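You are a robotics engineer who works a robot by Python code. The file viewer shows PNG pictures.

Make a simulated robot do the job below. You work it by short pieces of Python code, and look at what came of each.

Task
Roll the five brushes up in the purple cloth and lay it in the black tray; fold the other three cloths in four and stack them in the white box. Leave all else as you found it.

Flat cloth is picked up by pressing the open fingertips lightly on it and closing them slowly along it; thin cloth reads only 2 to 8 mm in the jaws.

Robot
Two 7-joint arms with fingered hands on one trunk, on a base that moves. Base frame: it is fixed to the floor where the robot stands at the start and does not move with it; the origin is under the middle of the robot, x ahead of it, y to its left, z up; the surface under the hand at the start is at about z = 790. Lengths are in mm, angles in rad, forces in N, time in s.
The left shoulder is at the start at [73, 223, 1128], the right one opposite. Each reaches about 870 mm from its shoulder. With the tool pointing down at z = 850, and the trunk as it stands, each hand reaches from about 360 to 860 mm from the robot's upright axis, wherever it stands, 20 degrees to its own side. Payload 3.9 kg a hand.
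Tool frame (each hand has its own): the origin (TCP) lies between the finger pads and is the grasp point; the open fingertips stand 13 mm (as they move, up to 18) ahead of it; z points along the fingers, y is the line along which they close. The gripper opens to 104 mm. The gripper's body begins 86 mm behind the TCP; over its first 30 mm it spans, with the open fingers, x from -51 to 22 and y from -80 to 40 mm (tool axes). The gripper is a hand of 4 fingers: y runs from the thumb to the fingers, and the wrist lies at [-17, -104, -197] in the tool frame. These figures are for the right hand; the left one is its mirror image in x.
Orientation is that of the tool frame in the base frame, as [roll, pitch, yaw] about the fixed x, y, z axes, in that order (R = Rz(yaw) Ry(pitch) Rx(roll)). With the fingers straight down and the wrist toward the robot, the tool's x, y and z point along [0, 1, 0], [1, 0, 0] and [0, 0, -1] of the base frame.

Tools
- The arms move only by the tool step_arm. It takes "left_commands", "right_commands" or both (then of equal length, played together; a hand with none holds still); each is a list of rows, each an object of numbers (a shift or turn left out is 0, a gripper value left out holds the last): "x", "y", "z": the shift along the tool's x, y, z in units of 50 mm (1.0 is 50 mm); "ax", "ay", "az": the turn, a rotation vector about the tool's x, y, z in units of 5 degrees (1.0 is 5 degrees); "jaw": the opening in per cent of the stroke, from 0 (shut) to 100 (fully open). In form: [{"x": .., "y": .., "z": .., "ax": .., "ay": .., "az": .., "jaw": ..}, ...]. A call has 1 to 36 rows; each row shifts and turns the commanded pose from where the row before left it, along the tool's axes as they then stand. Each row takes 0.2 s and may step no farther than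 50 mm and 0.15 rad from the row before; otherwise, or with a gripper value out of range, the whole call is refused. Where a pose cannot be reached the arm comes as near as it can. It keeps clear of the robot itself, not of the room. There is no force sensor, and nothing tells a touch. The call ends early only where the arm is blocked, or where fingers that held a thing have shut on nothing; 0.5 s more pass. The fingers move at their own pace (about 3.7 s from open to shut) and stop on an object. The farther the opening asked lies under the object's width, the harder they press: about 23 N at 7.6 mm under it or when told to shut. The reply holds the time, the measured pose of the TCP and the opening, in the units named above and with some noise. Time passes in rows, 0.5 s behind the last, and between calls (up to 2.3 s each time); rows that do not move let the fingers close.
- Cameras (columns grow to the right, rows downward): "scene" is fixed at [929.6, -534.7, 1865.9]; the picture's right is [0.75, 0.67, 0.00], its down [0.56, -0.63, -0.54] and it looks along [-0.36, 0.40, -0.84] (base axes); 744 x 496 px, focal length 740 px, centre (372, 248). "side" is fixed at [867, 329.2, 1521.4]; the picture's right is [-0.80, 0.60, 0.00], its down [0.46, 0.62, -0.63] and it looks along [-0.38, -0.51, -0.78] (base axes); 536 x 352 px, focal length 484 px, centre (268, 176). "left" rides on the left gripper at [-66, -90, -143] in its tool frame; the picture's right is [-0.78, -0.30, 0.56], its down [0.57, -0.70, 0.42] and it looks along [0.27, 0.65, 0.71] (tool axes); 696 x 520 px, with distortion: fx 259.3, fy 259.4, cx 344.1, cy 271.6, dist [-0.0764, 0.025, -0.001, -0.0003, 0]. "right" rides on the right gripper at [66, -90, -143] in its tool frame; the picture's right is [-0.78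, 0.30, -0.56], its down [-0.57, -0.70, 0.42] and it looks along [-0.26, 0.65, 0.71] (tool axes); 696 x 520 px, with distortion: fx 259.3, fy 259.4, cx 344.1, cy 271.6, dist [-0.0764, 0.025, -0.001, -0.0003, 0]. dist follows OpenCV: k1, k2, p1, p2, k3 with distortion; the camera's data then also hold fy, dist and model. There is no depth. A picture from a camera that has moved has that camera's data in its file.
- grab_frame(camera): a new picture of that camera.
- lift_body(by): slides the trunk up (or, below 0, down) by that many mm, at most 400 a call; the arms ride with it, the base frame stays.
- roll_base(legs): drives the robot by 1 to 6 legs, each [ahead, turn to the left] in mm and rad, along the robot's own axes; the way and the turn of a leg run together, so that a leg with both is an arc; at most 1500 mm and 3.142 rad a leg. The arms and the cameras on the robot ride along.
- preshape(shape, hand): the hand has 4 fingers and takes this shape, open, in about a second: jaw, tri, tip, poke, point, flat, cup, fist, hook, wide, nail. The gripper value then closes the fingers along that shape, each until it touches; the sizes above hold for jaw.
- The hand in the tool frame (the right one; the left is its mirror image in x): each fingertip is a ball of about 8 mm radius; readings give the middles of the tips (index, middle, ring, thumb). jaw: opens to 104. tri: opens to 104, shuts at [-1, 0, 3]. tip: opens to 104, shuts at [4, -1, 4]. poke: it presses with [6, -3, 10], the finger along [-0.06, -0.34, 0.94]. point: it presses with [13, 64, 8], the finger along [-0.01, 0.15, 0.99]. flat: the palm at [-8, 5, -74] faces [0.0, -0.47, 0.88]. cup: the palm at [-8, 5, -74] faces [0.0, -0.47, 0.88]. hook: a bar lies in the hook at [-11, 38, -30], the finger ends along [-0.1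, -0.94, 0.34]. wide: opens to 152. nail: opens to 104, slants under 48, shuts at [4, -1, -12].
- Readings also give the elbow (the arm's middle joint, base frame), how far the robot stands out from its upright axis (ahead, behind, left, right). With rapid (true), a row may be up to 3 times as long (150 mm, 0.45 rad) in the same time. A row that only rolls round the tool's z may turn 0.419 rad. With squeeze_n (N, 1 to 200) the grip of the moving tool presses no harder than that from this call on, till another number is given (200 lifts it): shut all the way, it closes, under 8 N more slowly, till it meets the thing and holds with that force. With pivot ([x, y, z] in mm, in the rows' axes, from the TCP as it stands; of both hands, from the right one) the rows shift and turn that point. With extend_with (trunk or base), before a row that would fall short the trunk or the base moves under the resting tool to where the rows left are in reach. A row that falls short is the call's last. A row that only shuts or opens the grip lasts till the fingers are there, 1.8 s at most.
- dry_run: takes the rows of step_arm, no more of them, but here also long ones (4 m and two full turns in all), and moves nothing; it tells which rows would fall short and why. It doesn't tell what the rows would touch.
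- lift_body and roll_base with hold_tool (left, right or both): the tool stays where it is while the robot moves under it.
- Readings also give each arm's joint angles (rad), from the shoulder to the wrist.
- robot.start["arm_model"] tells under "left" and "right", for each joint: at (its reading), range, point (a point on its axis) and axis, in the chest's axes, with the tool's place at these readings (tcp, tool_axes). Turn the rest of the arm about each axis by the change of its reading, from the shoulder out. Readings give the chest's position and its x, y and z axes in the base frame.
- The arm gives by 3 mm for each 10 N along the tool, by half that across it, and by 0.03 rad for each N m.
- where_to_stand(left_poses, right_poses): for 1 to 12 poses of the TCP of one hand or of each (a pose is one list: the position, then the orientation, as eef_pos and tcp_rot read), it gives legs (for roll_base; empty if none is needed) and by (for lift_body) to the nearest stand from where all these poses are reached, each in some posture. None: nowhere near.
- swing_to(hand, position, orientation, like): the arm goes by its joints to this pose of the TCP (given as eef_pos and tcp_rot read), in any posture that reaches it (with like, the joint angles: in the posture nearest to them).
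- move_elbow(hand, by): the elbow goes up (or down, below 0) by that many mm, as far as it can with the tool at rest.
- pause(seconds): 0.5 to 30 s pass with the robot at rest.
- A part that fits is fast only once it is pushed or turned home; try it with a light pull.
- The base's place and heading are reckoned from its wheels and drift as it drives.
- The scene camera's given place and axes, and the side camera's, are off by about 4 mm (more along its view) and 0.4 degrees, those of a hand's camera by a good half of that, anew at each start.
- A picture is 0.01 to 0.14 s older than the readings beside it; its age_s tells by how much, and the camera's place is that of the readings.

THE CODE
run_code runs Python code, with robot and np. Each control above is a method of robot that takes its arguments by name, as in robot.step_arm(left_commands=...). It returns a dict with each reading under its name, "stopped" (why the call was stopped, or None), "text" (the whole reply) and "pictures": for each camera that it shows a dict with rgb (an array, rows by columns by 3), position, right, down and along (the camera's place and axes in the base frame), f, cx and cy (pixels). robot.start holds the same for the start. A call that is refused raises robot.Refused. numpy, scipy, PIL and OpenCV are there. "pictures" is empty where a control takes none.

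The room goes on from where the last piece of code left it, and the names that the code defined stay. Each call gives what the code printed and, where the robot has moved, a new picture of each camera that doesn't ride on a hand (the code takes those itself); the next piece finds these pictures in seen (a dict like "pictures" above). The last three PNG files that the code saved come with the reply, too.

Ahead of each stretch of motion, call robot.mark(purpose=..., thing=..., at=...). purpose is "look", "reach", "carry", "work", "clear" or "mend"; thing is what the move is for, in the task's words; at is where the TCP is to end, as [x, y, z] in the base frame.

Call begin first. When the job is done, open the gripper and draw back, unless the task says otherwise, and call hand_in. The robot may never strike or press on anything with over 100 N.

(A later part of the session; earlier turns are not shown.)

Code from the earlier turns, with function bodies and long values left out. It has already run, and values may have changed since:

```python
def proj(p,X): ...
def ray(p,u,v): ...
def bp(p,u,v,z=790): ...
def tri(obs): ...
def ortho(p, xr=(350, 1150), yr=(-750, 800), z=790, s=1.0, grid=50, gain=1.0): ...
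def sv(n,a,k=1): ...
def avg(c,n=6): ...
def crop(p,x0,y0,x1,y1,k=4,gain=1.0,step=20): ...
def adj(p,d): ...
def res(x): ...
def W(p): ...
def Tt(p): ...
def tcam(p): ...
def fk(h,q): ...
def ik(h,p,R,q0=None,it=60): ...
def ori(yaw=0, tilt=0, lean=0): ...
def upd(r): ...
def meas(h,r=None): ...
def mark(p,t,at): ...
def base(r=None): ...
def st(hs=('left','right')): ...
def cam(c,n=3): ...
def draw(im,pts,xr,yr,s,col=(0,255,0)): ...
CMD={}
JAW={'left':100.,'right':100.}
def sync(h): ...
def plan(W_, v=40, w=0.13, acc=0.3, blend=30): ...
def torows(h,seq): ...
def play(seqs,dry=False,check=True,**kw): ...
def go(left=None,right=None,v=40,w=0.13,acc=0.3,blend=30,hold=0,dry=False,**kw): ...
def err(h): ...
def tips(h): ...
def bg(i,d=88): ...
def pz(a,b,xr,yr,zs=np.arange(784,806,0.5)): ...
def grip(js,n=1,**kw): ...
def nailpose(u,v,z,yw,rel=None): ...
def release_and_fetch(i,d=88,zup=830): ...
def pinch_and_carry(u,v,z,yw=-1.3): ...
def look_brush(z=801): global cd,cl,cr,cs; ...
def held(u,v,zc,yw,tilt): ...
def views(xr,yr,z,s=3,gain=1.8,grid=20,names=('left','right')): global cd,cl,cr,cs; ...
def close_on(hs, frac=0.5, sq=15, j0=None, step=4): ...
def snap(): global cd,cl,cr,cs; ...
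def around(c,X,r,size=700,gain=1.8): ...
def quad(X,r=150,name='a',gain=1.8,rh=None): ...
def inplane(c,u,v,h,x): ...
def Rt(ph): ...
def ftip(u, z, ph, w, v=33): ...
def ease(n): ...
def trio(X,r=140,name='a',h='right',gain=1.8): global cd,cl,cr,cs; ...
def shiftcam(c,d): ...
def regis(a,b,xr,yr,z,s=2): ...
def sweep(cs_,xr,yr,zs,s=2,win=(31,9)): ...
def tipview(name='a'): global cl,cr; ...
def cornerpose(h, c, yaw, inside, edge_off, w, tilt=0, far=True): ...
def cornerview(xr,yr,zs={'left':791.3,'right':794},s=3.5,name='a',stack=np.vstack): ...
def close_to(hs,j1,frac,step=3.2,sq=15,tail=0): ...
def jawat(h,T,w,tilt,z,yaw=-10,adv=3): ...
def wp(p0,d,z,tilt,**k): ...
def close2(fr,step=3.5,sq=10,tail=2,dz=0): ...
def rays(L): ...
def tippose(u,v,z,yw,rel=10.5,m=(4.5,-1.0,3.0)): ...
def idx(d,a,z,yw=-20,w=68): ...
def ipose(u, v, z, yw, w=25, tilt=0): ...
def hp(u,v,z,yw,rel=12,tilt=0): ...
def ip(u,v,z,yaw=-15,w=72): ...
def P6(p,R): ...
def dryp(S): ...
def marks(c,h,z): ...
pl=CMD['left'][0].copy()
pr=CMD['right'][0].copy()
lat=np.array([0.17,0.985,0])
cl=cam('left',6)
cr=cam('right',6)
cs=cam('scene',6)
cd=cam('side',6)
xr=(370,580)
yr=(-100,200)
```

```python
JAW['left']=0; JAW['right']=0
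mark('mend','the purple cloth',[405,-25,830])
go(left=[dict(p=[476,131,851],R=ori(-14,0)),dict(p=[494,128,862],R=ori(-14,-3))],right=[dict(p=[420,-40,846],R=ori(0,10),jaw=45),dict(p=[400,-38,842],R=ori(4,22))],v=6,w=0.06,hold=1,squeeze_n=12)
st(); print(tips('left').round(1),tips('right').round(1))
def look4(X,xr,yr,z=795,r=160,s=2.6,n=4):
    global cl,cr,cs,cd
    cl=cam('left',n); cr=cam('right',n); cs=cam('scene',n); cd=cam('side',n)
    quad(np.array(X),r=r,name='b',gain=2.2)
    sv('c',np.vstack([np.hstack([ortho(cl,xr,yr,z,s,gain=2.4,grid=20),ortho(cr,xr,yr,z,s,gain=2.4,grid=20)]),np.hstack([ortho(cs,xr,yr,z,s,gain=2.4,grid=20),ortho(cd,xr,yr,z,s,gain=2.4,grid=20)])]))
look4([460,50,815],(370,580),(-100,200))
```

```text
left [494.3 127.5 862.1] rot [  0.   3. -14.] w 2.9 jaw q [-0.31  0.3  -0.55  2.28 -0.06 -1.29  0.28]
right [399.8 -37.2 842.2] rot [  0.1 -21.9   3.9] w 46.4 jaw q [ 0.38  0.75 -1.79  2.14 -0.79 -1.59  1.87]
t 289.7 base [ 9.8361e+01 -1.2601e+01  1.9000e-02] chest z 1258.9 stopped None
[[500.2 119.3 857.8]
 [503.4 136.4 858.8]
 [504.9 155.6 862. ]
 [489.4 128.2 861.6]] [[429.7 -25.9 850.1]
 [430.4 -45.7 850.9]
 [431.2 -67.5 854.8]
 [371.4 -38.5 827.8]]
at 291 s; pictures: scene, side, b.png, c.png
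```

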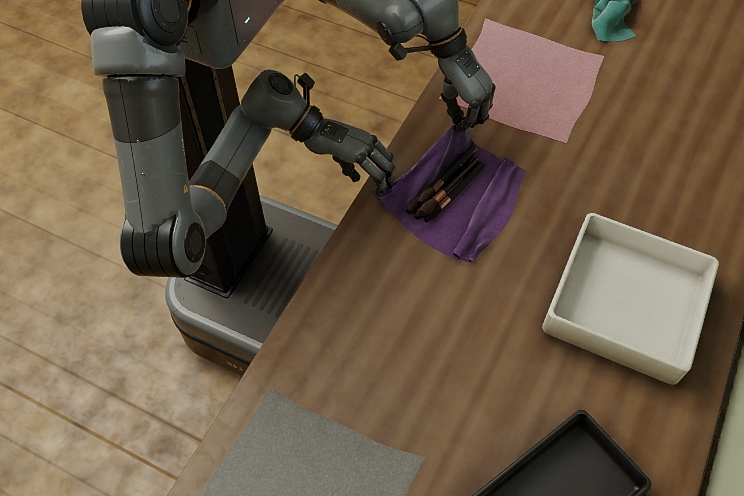

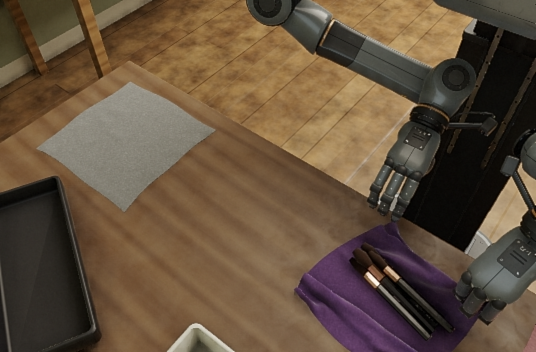

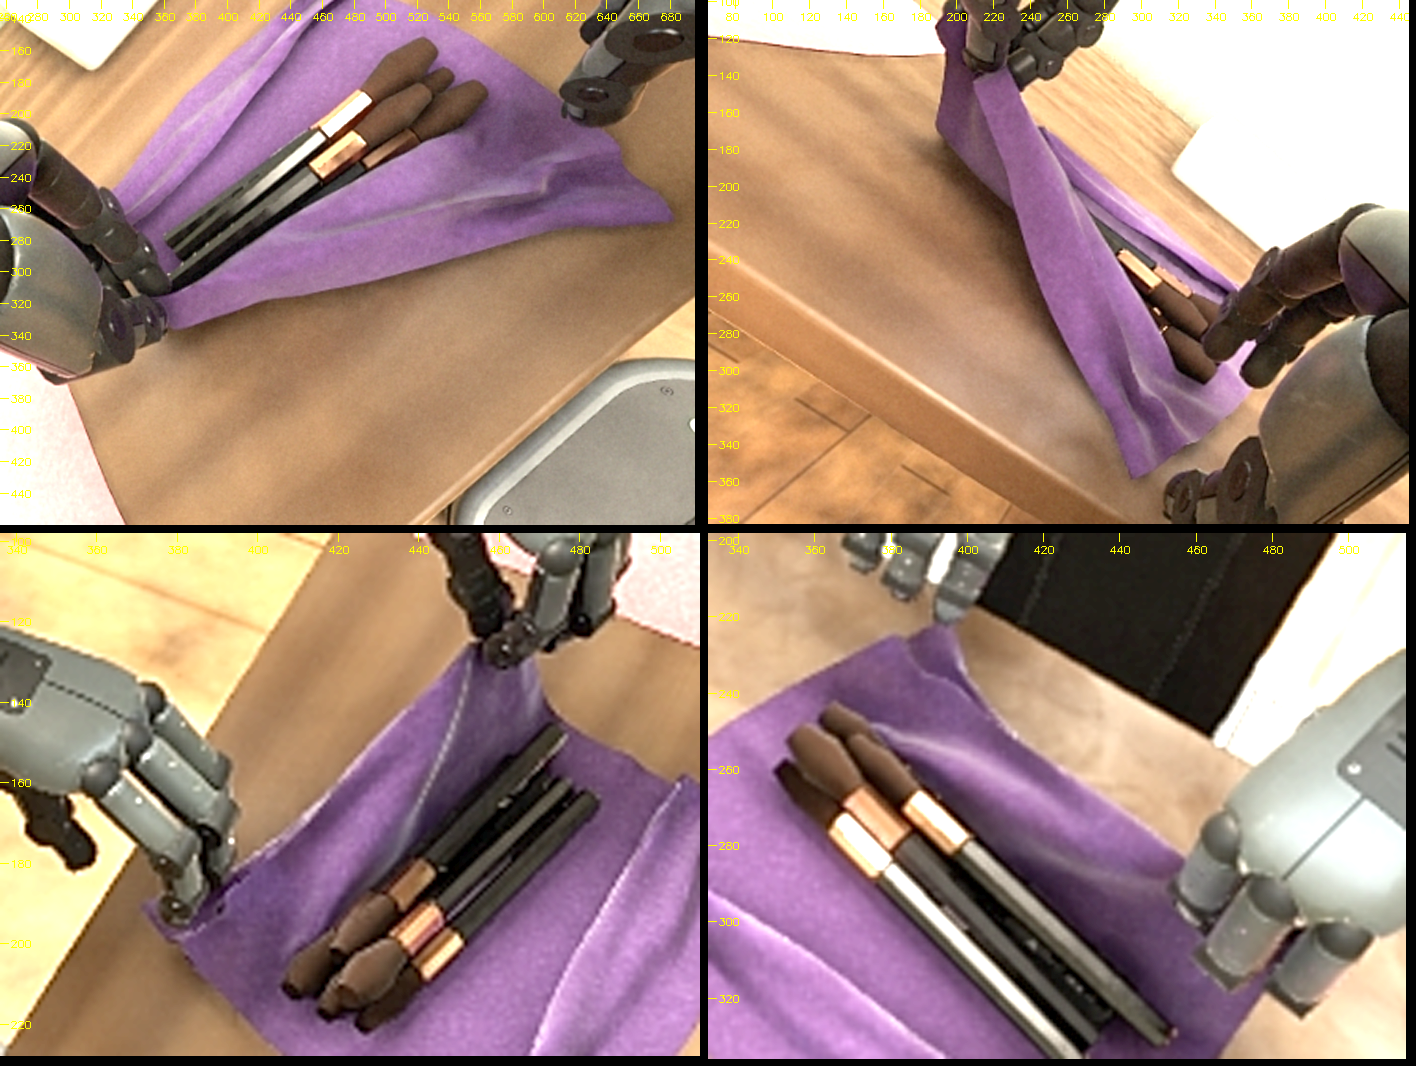

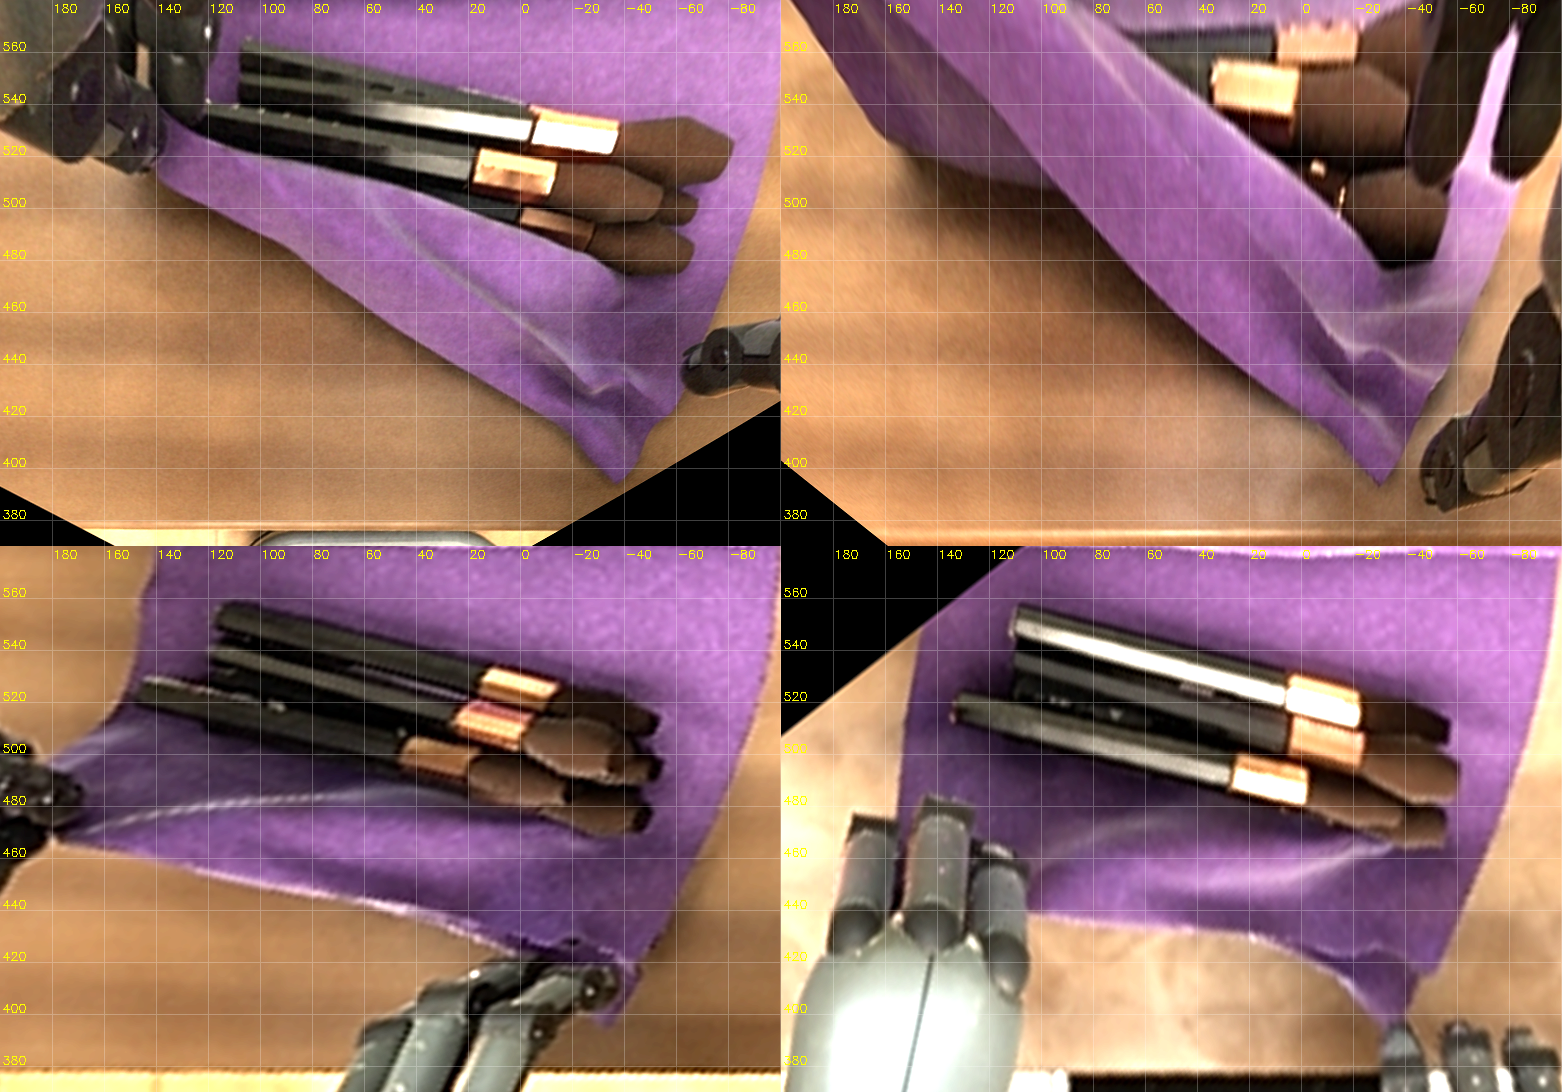

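```python
def thp(u,v,z,yaw,tilt,w,h='right'):
    R=ori(yaw,tilt); t=np.array([0,-(w/2+8.3),3.0]); return dict(p=np.array([u,v,z],float)-R@t,R=R)
mark('reach','the purple cloth',thp(462,70,804,2,32,54)['p'])
go(right=[dict(thp(400,20,822,3,30,54),jaw=52),thp(428,68,807,2,32,54)],v=16,blend=25)
st(); print(tips('right').round(1))
look4([460,70,815],(370,580),(-100,200),r=140)
```

```text
left [494.  127.7 861.9] rot [ -0.    2.9 -14. ] w 2.9 jaw q [-0.31  0.3  -0.55  2.28 -0.06 -1.29  0.28]
right [455.8  69.9 828.2] rot [  0.1 -31.8   2.2] w 53.0 jaw q [ 0.44  0.34 -1.72  1.71 -0.8  -1.62  1.88]
t 293.0 base [ 9.8361e+01 -1.2601e+01  1.9000e-02] chest z 1258.6 stopped None
[[486.1  81.2 842.7]
 [487.8  60.1 844.5]
 [487.4  37.6 846.8]
 [426.6  69.2 805.8]]
at 293 s; pictures: scene, side, b.png, c.png
```

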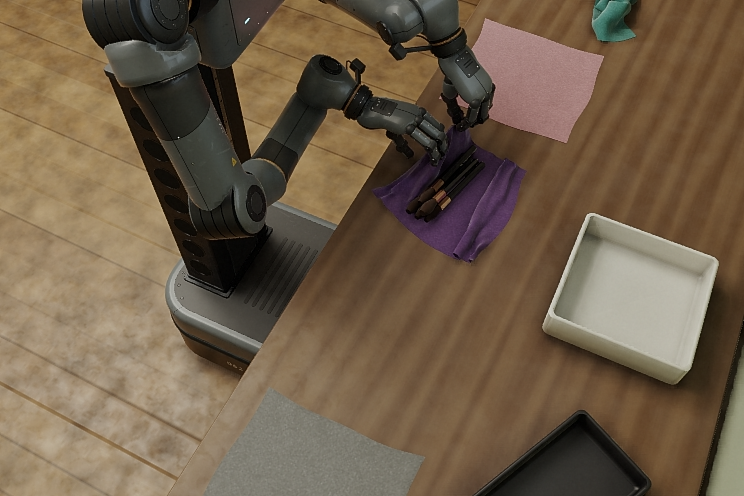

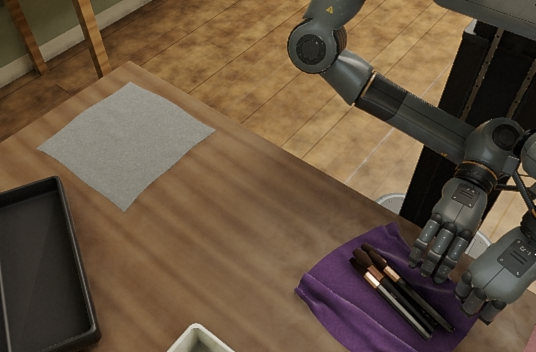

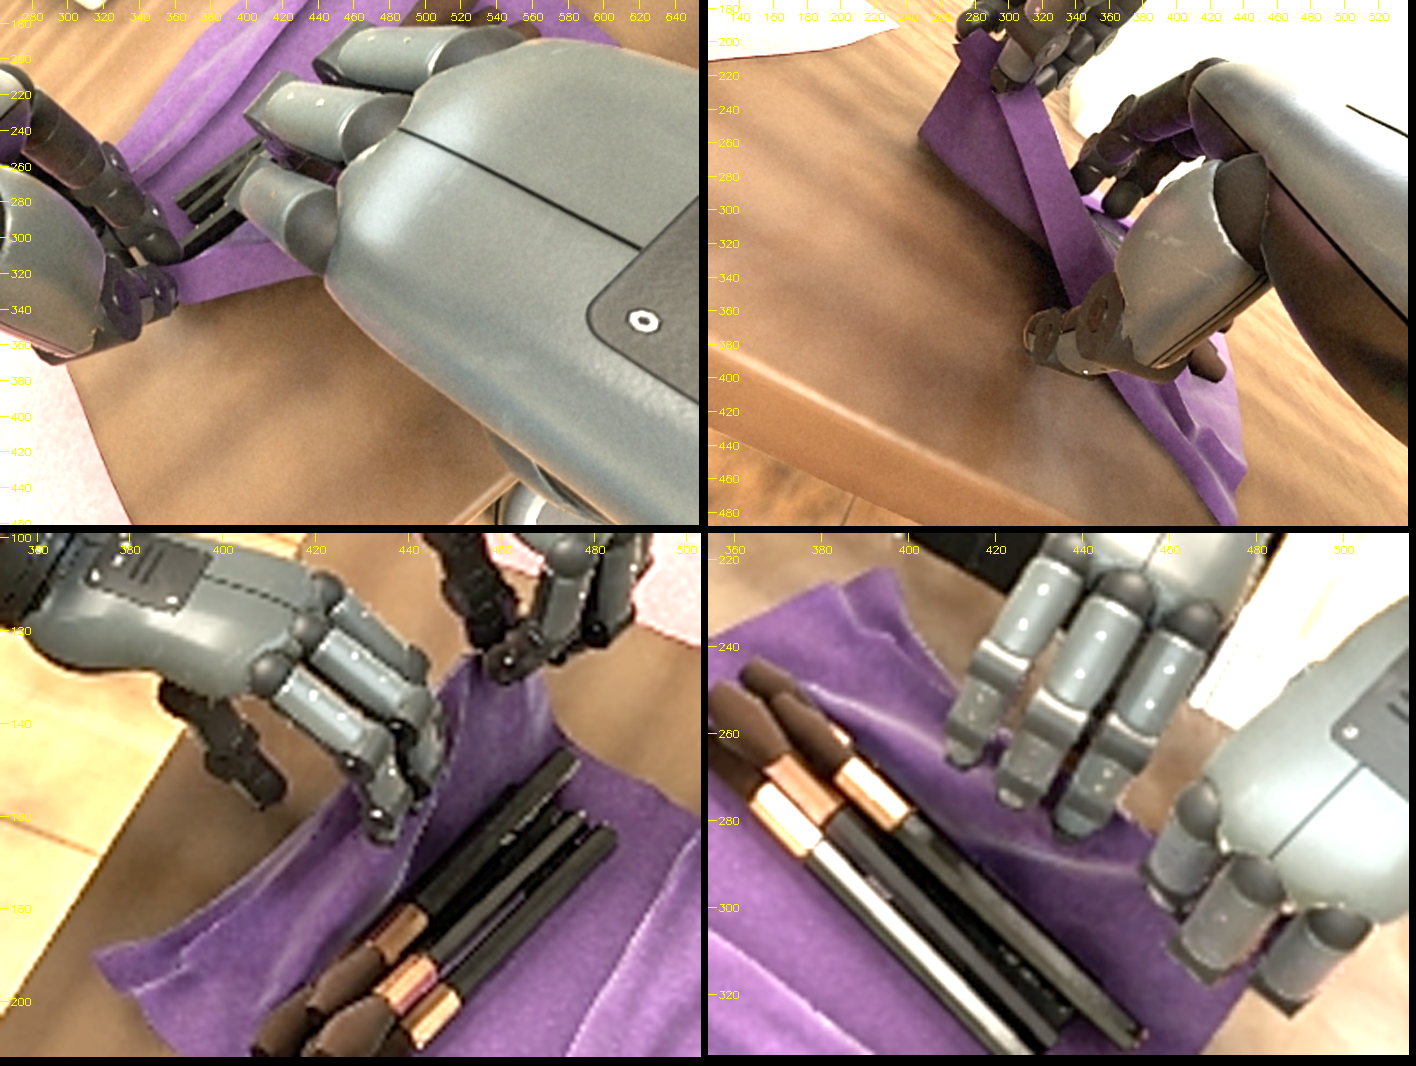

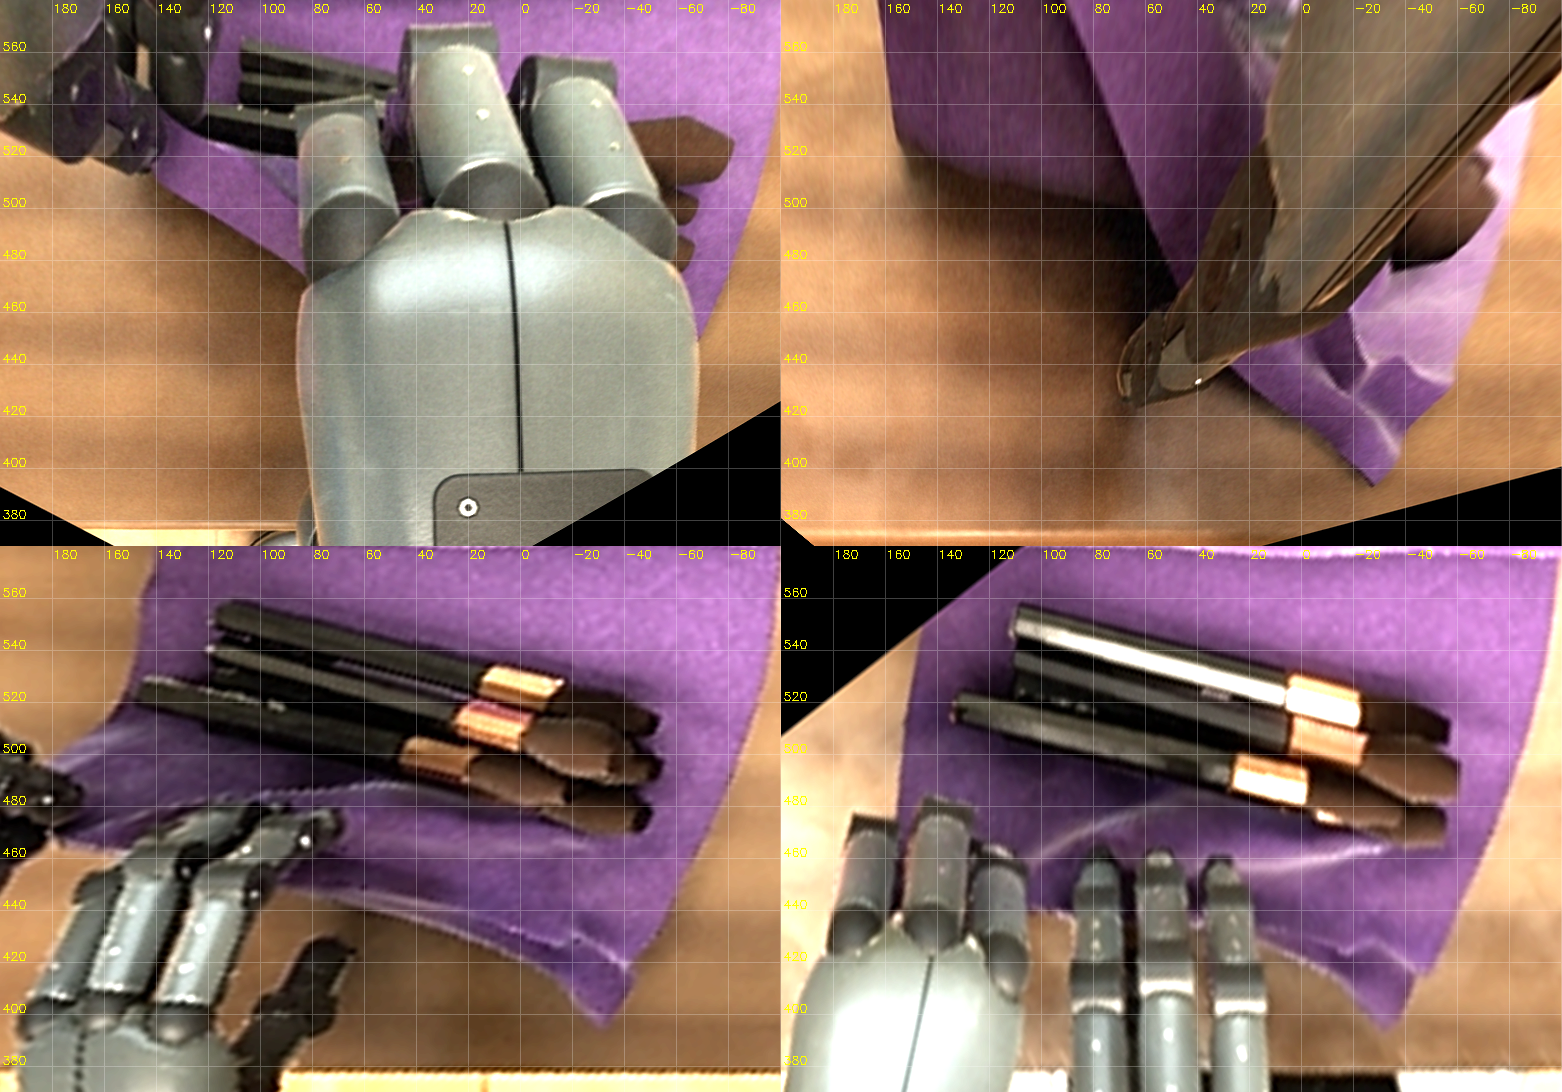

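```python
def edge3(c,pix,c2,pts,z0=795):
    pts=np.array(pts,float); o=np.array(c2['position']); out=[]
    for px in pix:
        best=None
        for z in np.arange(790,880,0.25):
            X=np.array(bp(c,px[0],px[1],z)); Y=o+(X-o)*(z0-o[2])/(X[2]-o[2]); e=abs(Y[0]-np.interp(Y[1],pts[:,1],pts[:,0]))
            if best is None or e<best[0]: best=(e,X)
        out.append(best[1].round(1))
    return np.array(out)
print(edge3(cr,[(299,235),(310,266),(318,287),(326,306),(333,323),(339,338)],cs,[(421,0),(431,20),(438,40),(446,80),(453,120),(461,160),(466,185)]))
sv('a',crop(cr,270,200,430,400,5,2.6))
```

```text
[[481.  128.5 853. ]
 [472.3 109.7 842.2]
 [466.5  96.9 835.2]
 [461.4  84.9 829.2]
 [457.4  74.  823.5]
 [453.5  64.6 818.5]]
at 293 s; pictures: a.png
```

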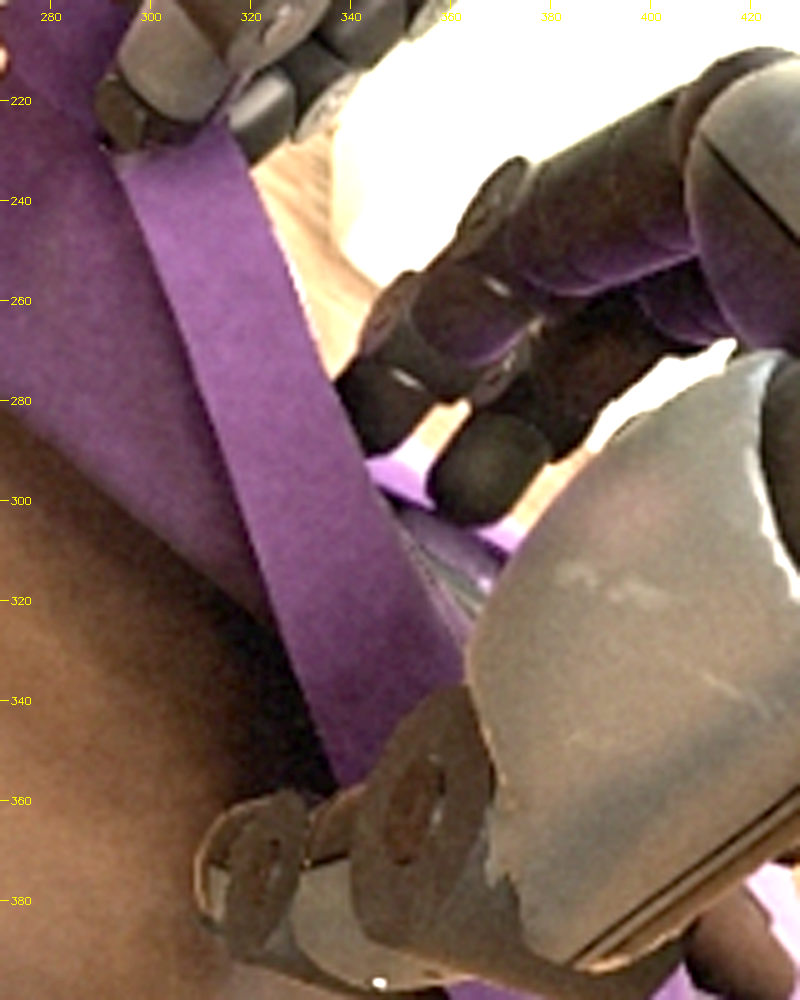

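```python
mark('reach','the purple cloth',thp(446,15,815,2,32,54)['p'])
go(right=[dict(thp(464,64,805.5,2,32,54),r=6),thp(457,42,809,2,32,54),thp(448,15,816,2,32,54)],v=9,blend=8)
st(); print(tips('right').round(1))
look4([450,30,815],(370,580),(-100,200),r=140)
```

```text
left [494.1 127.5 862. ] rot [ -0.    2.9 -14. ] w 2.9 jaw q [-0.31  0.3  -0.55  2.28 -0.06 -1.29  0.28]
right [476.1  16.4 837.3] rot [  0.1 -31.9   2.2] w 53.0 jaw q [ 0.44  0.53 -1.69  1.85 -0.81 -1.56  1.89]
t 295.6 base [ 9.8361e+01 -1.2601e+01  1.9000e-02] chest z 1258.5 stopped None
[[506.3  27.6 851.8]
 [508.1   6.6 853.7]
 [507.7 -16.  856. ]
 [446.9  15.7 814.9]]
at 296 s; pictures: scene, side, b.png, c.png
```

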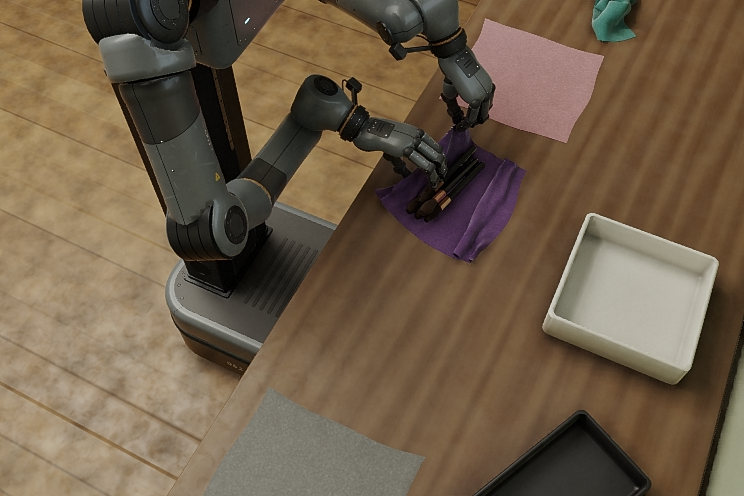

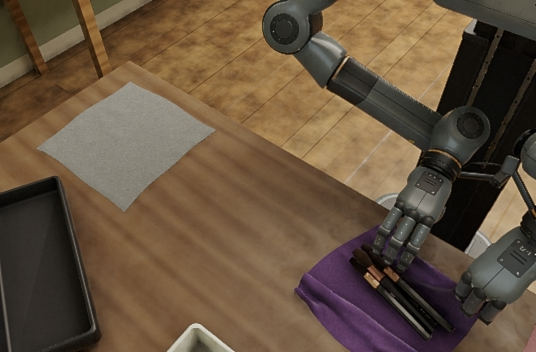

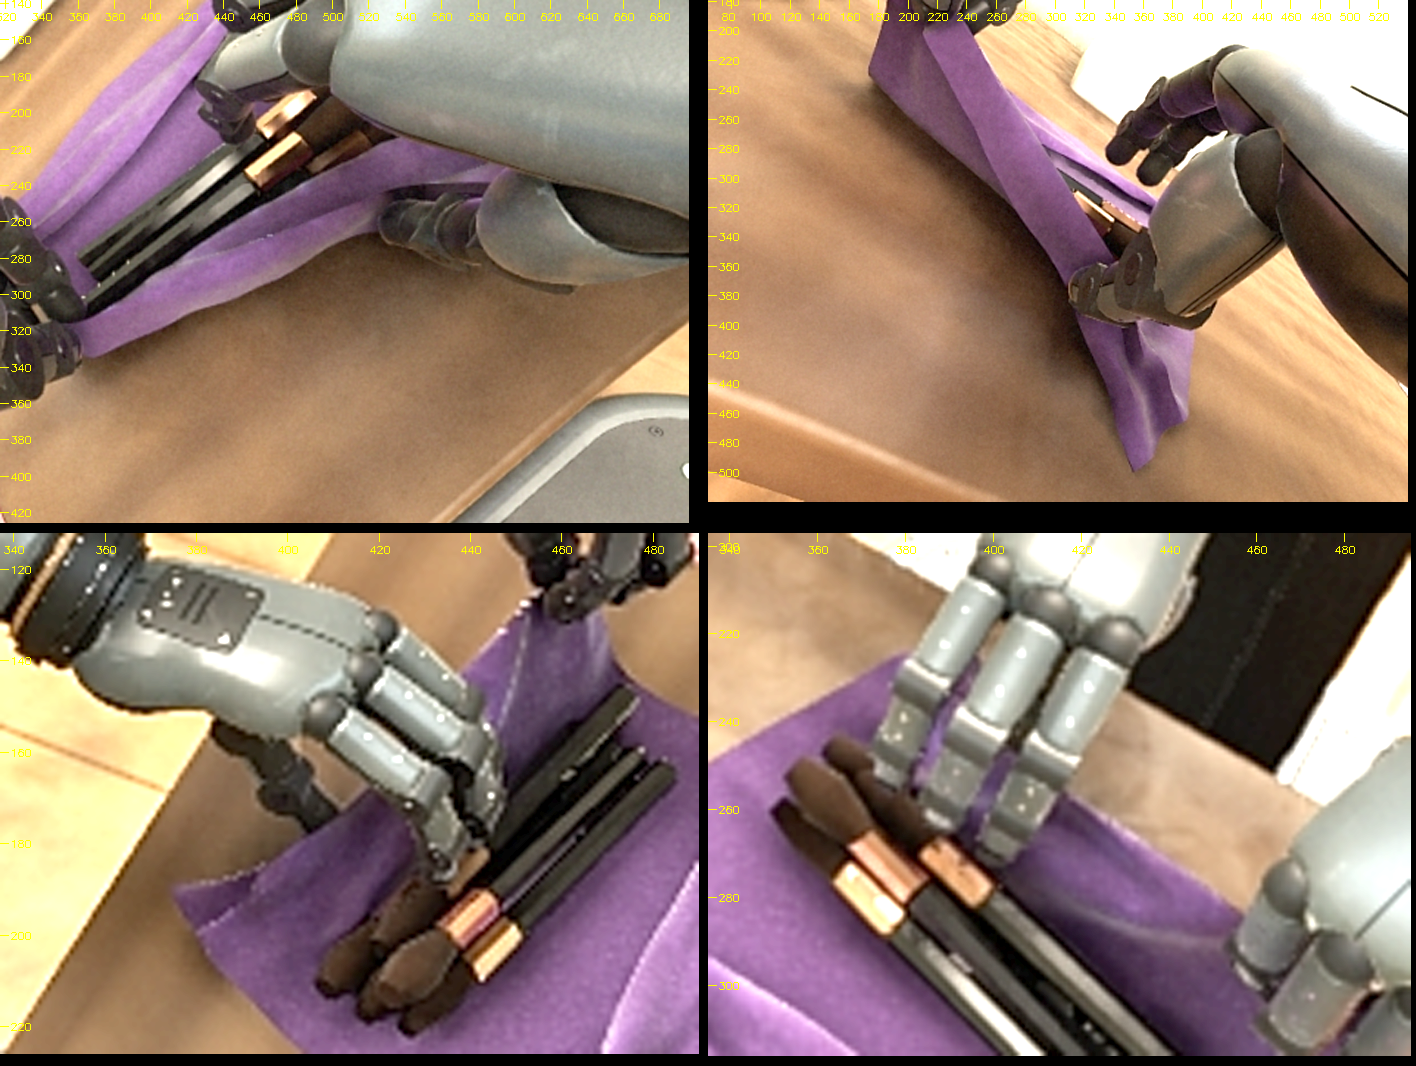

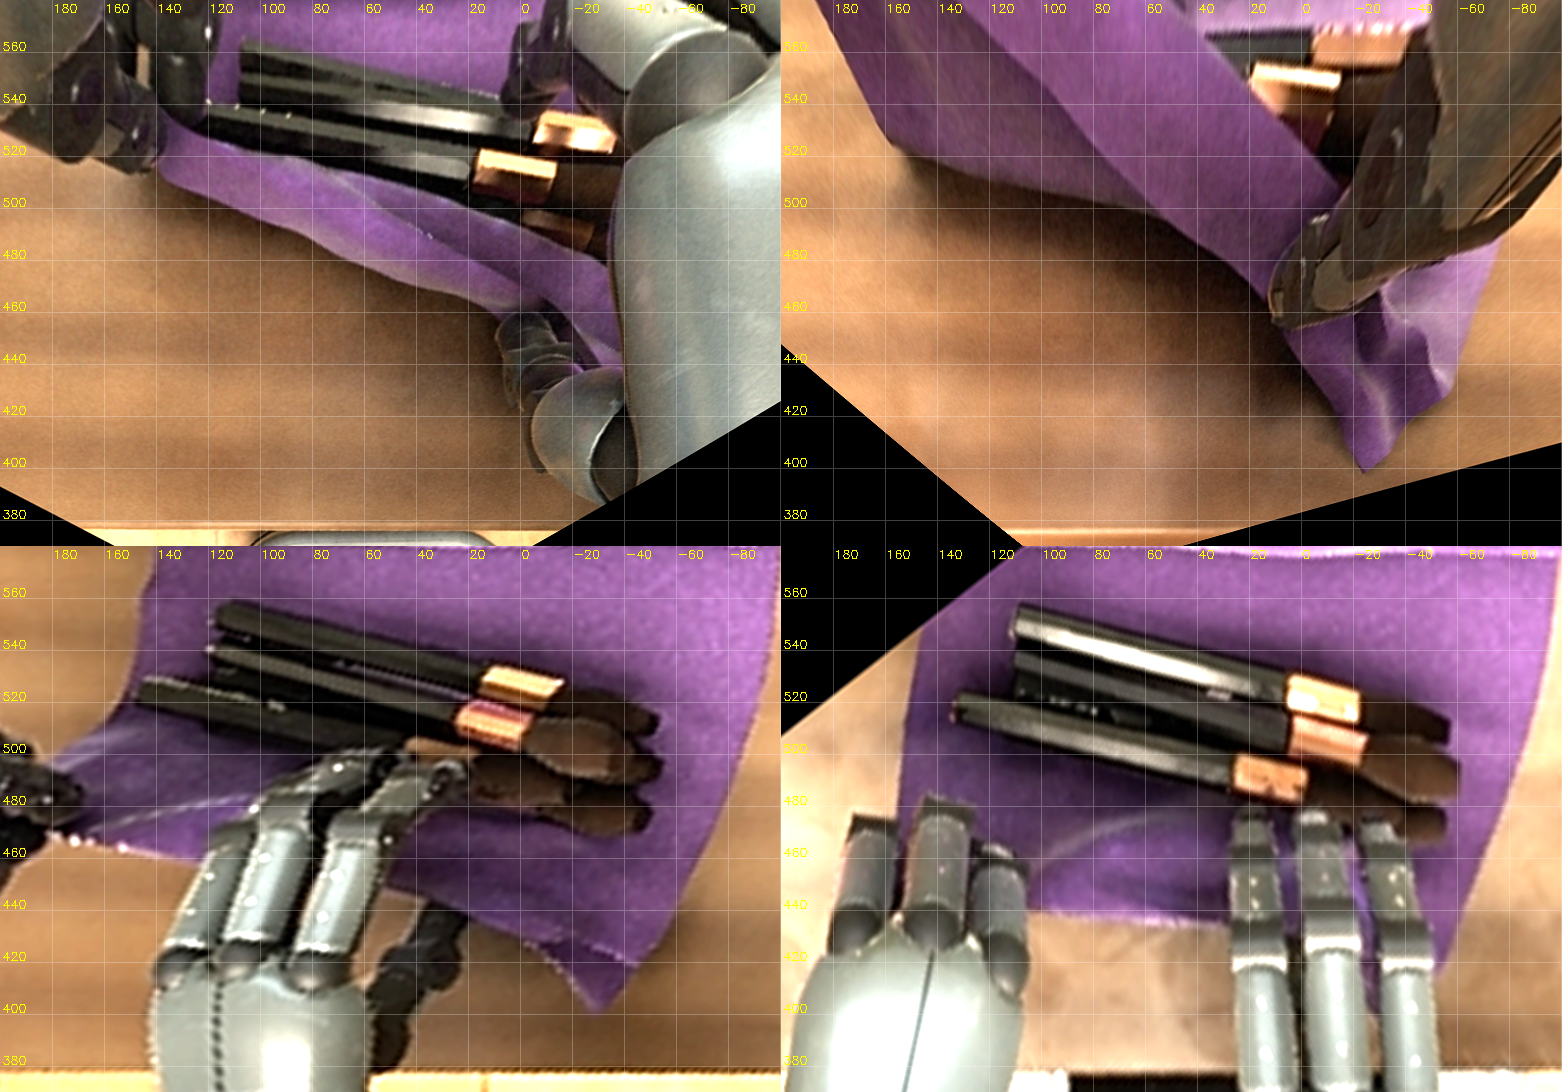

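```python
cl=cam('left',8); cr=cam('right',8); cs=cam('scene',8); cd=cam('side',8)
T=tips('right')[3]
sv('a',np.vstack([np.hstack([around(cl,T+[1,-9,-3],55,gain=2.8),around(cr,T,55,gain=2.8)]),np.hstack([around(cs,T,70,gain=2.6),around(cd,T,70,gain=2.6)])]))
print(proj(cl,T+[1,-9,-3]),proj(cr,T),proj(cs,T),proj(cd,T))
```

```text
[537.33533436 261.04383053] [320.92968541 372.68446511] [409.01639204 174.49237927] [408.75421116 250.99659579]
at 296 s; pictures: a.png
```

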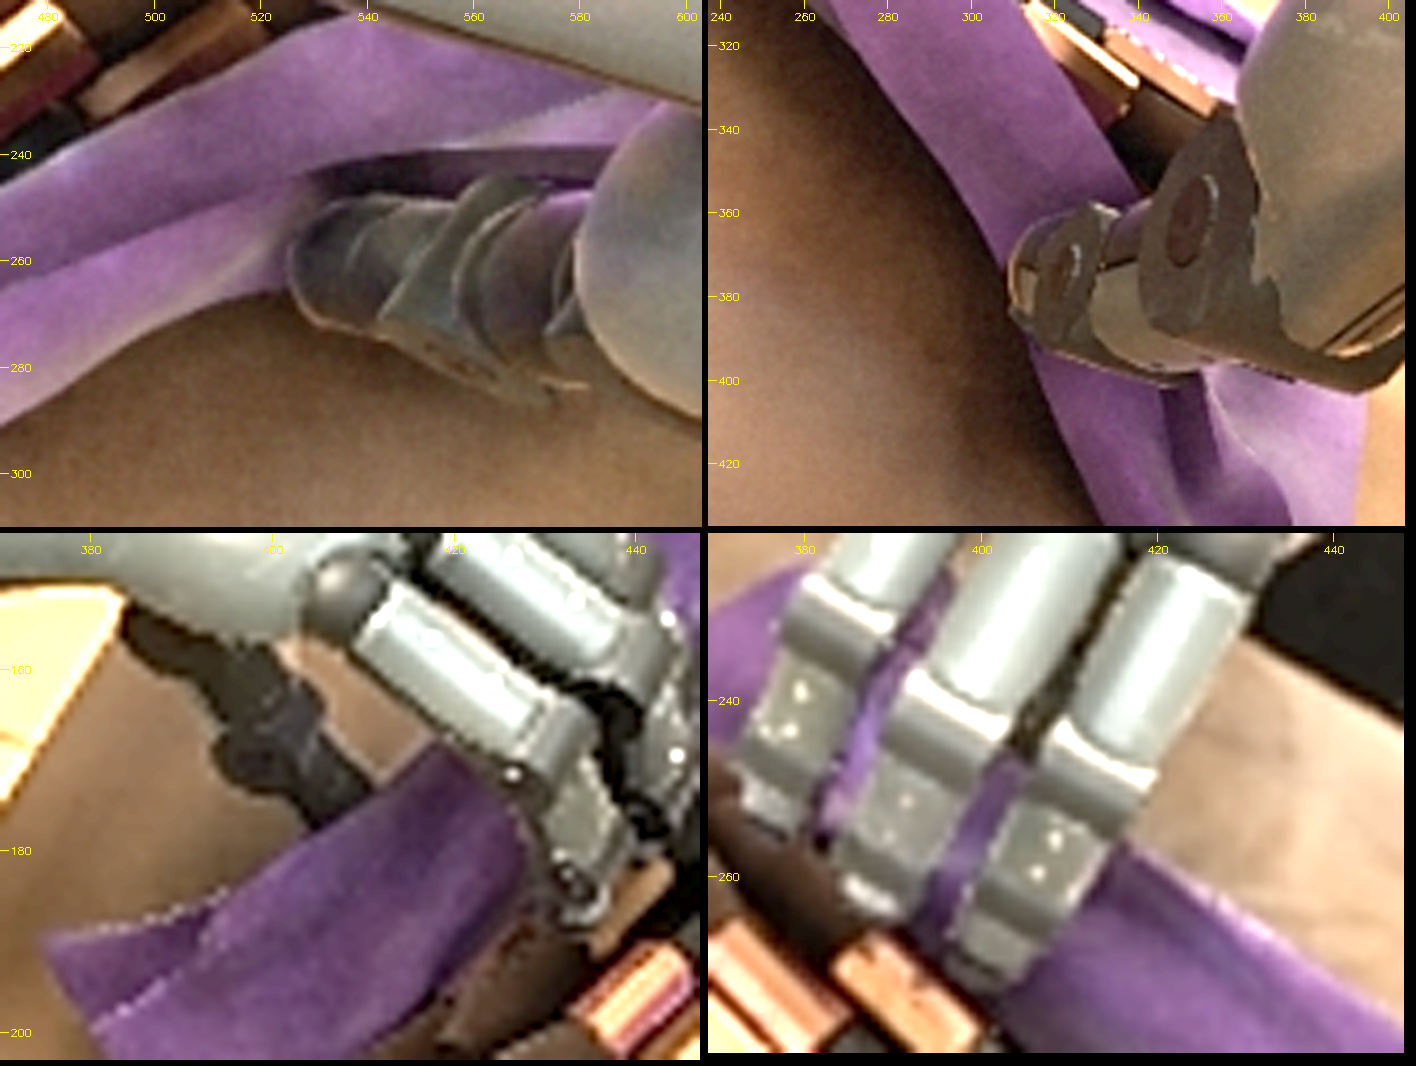

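```python
S=[]
for f in np.linspace(0,1,11)[1:]:
    j=52+(14-52)*f; g=max(0,(f-0.3)/0.7); T=np.array([448,15,816])+(np.array([439,-6,808])-np.array([448,15,816]))*g
    a=thp(*T,2,32,j*1.04); S.append((a['p'],a['R'],j))
mark('reach','the purple cloth',S[-1][0])
play({'right':S})
st(); print(tips('right').round(1))
look4([450,0,815],(370,580),(-100,200),r=100)
```

```text
left [494.1 127.5 862. ] rot [ -0.    2.9 -14. ] w 2.9 jaw q [-0.31  0.3  -0.55  2.28 -0.06 -1.29  0.28]
right [449.7  -5.8 819.3] rot [  0.1 -31.9   2.1] w 17.4 jaw q [ 0.41  0.58 -1.75  1.86 -0.87 -1.58  1.96]
t 298.1 base [ 9.8361e+01 -1.2601e+01  1.9000e-02] chest z 1258.8 stopped None
[[464.5   3.1 824. ]
 [466.4 -16.2 824. ]
 [462.7 -36.  826.9]
 [437.9  -6.8 807.3]]
at 298 s; pictures: scene, side, b.png, c.png
```

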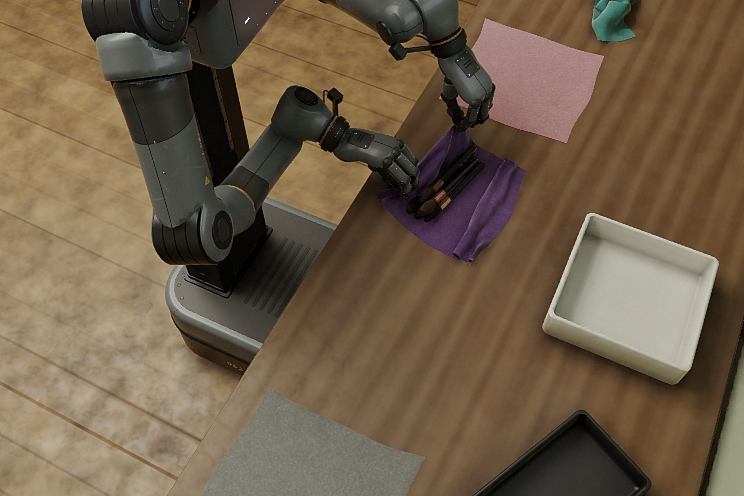

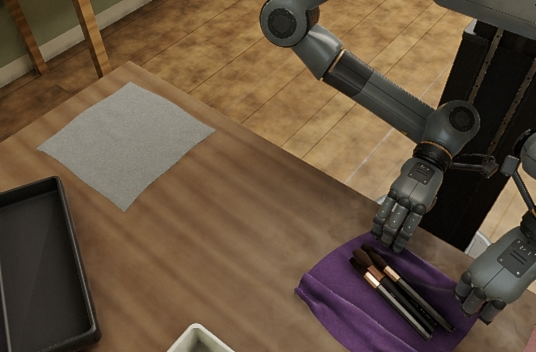

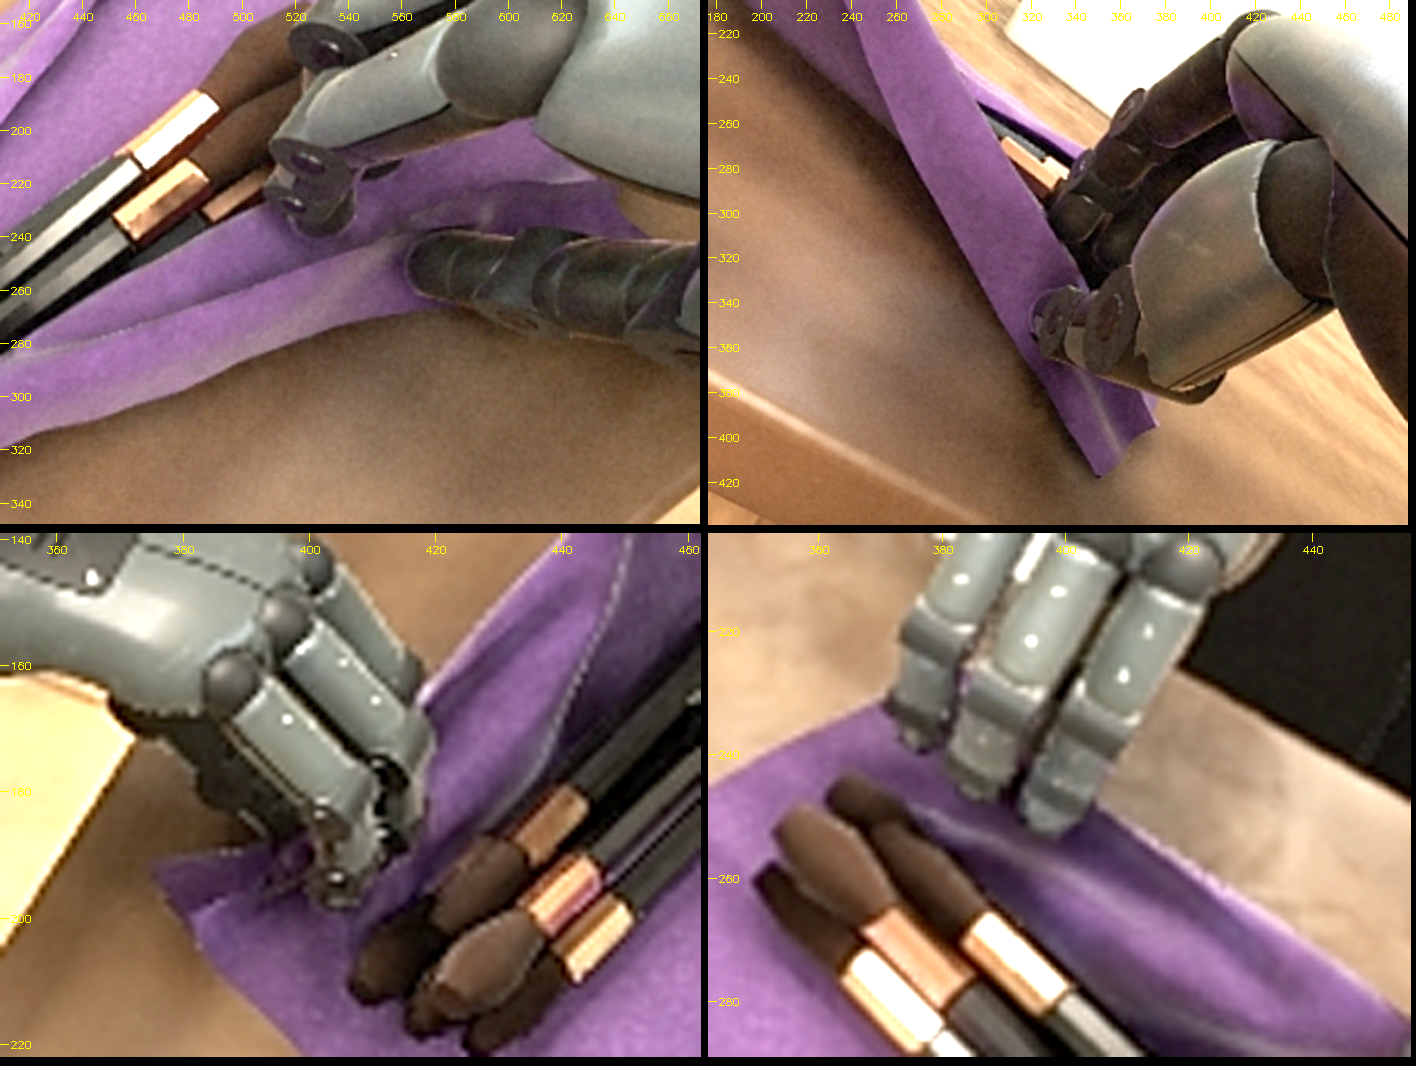

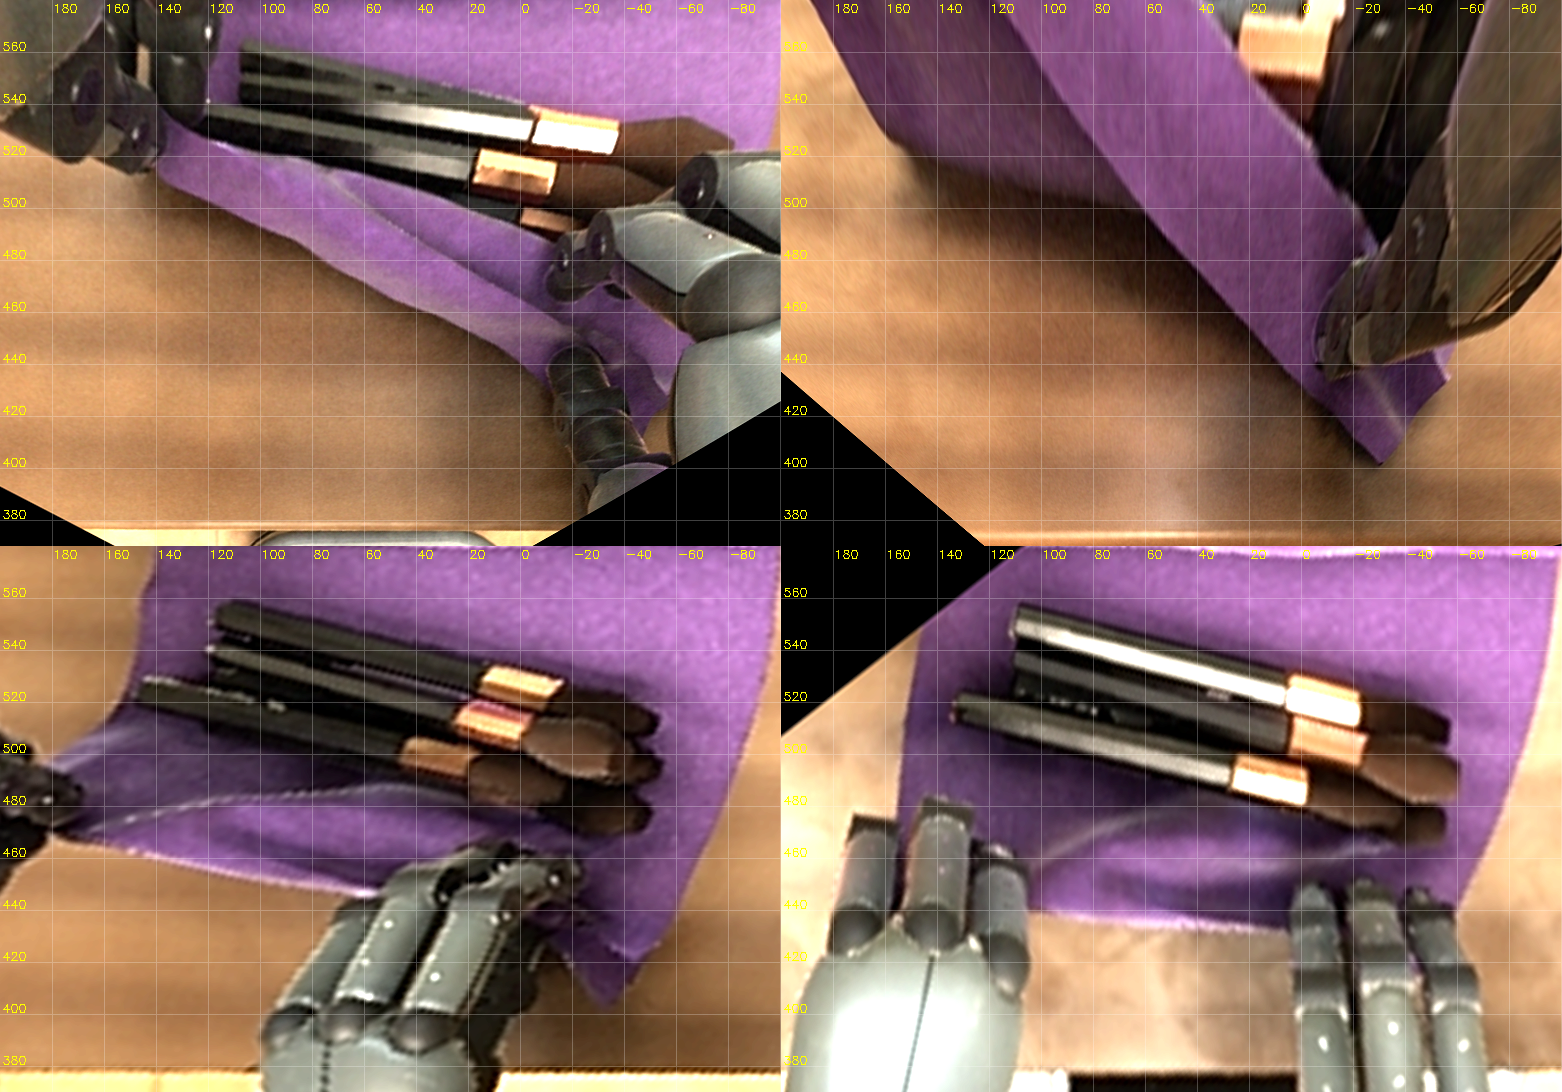

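```python
go(right=[dict(thp(438,-7,804.5,-2,18,14.5)),thp(437,-7,802.6,-4,5,14.5)],v=4,w=0.09,blend=3)
print(tips('right').round(1),err('right'))
close2({'right':0.25},step=3.5,sq=12,tail=3)
st(); print(tips('right').round(1),err('right'))
look4([450,0,815],(370,580),(-100,200),r=100)
```

```text
[[ 4.676e+02  2.000e-01  8.067e+02]
 [ 4.661e+02 -1.880e+01  8.069e+02]
 [ 4.641e+02 -3.890e+01  8.109e+02]
 [ 4.355e+02 -6.500e+00  8.040e+02]] (array([-0.7,  1.1,  2.4]), array([-0.12, -0.07, -0.  ]))
left [493.8 127.4 861.9] rot [ -0.    2.9 -14. ] w 2.9 jaw q [-0.31  0.3  -0.55  2.28 -0.06 -1.29  0.28]
right [454.7  -8.  807.6] rot [-0.2 -5.1 -4.1] w 0.0 jaw q [ 0.38  0.58 -1.51  2.02 -0.33 -1.56  1.73]
t 302.4 base [ 9.8361e+01 -1.2601e+01  1.9000e-02] chest z 1257.8 stopped None
[[460.8  -1.2 803.4]
 [458.5 -19.9 803.2]
 [451.9 -36.7 806.7]
 [448.5  -7.2 802.8]] (array([-1.1,  0.3,  0.7]), array([-0.23, -0.06, -0.12]))
at 302 s; pictures: scene, side, b.png, c.png
```

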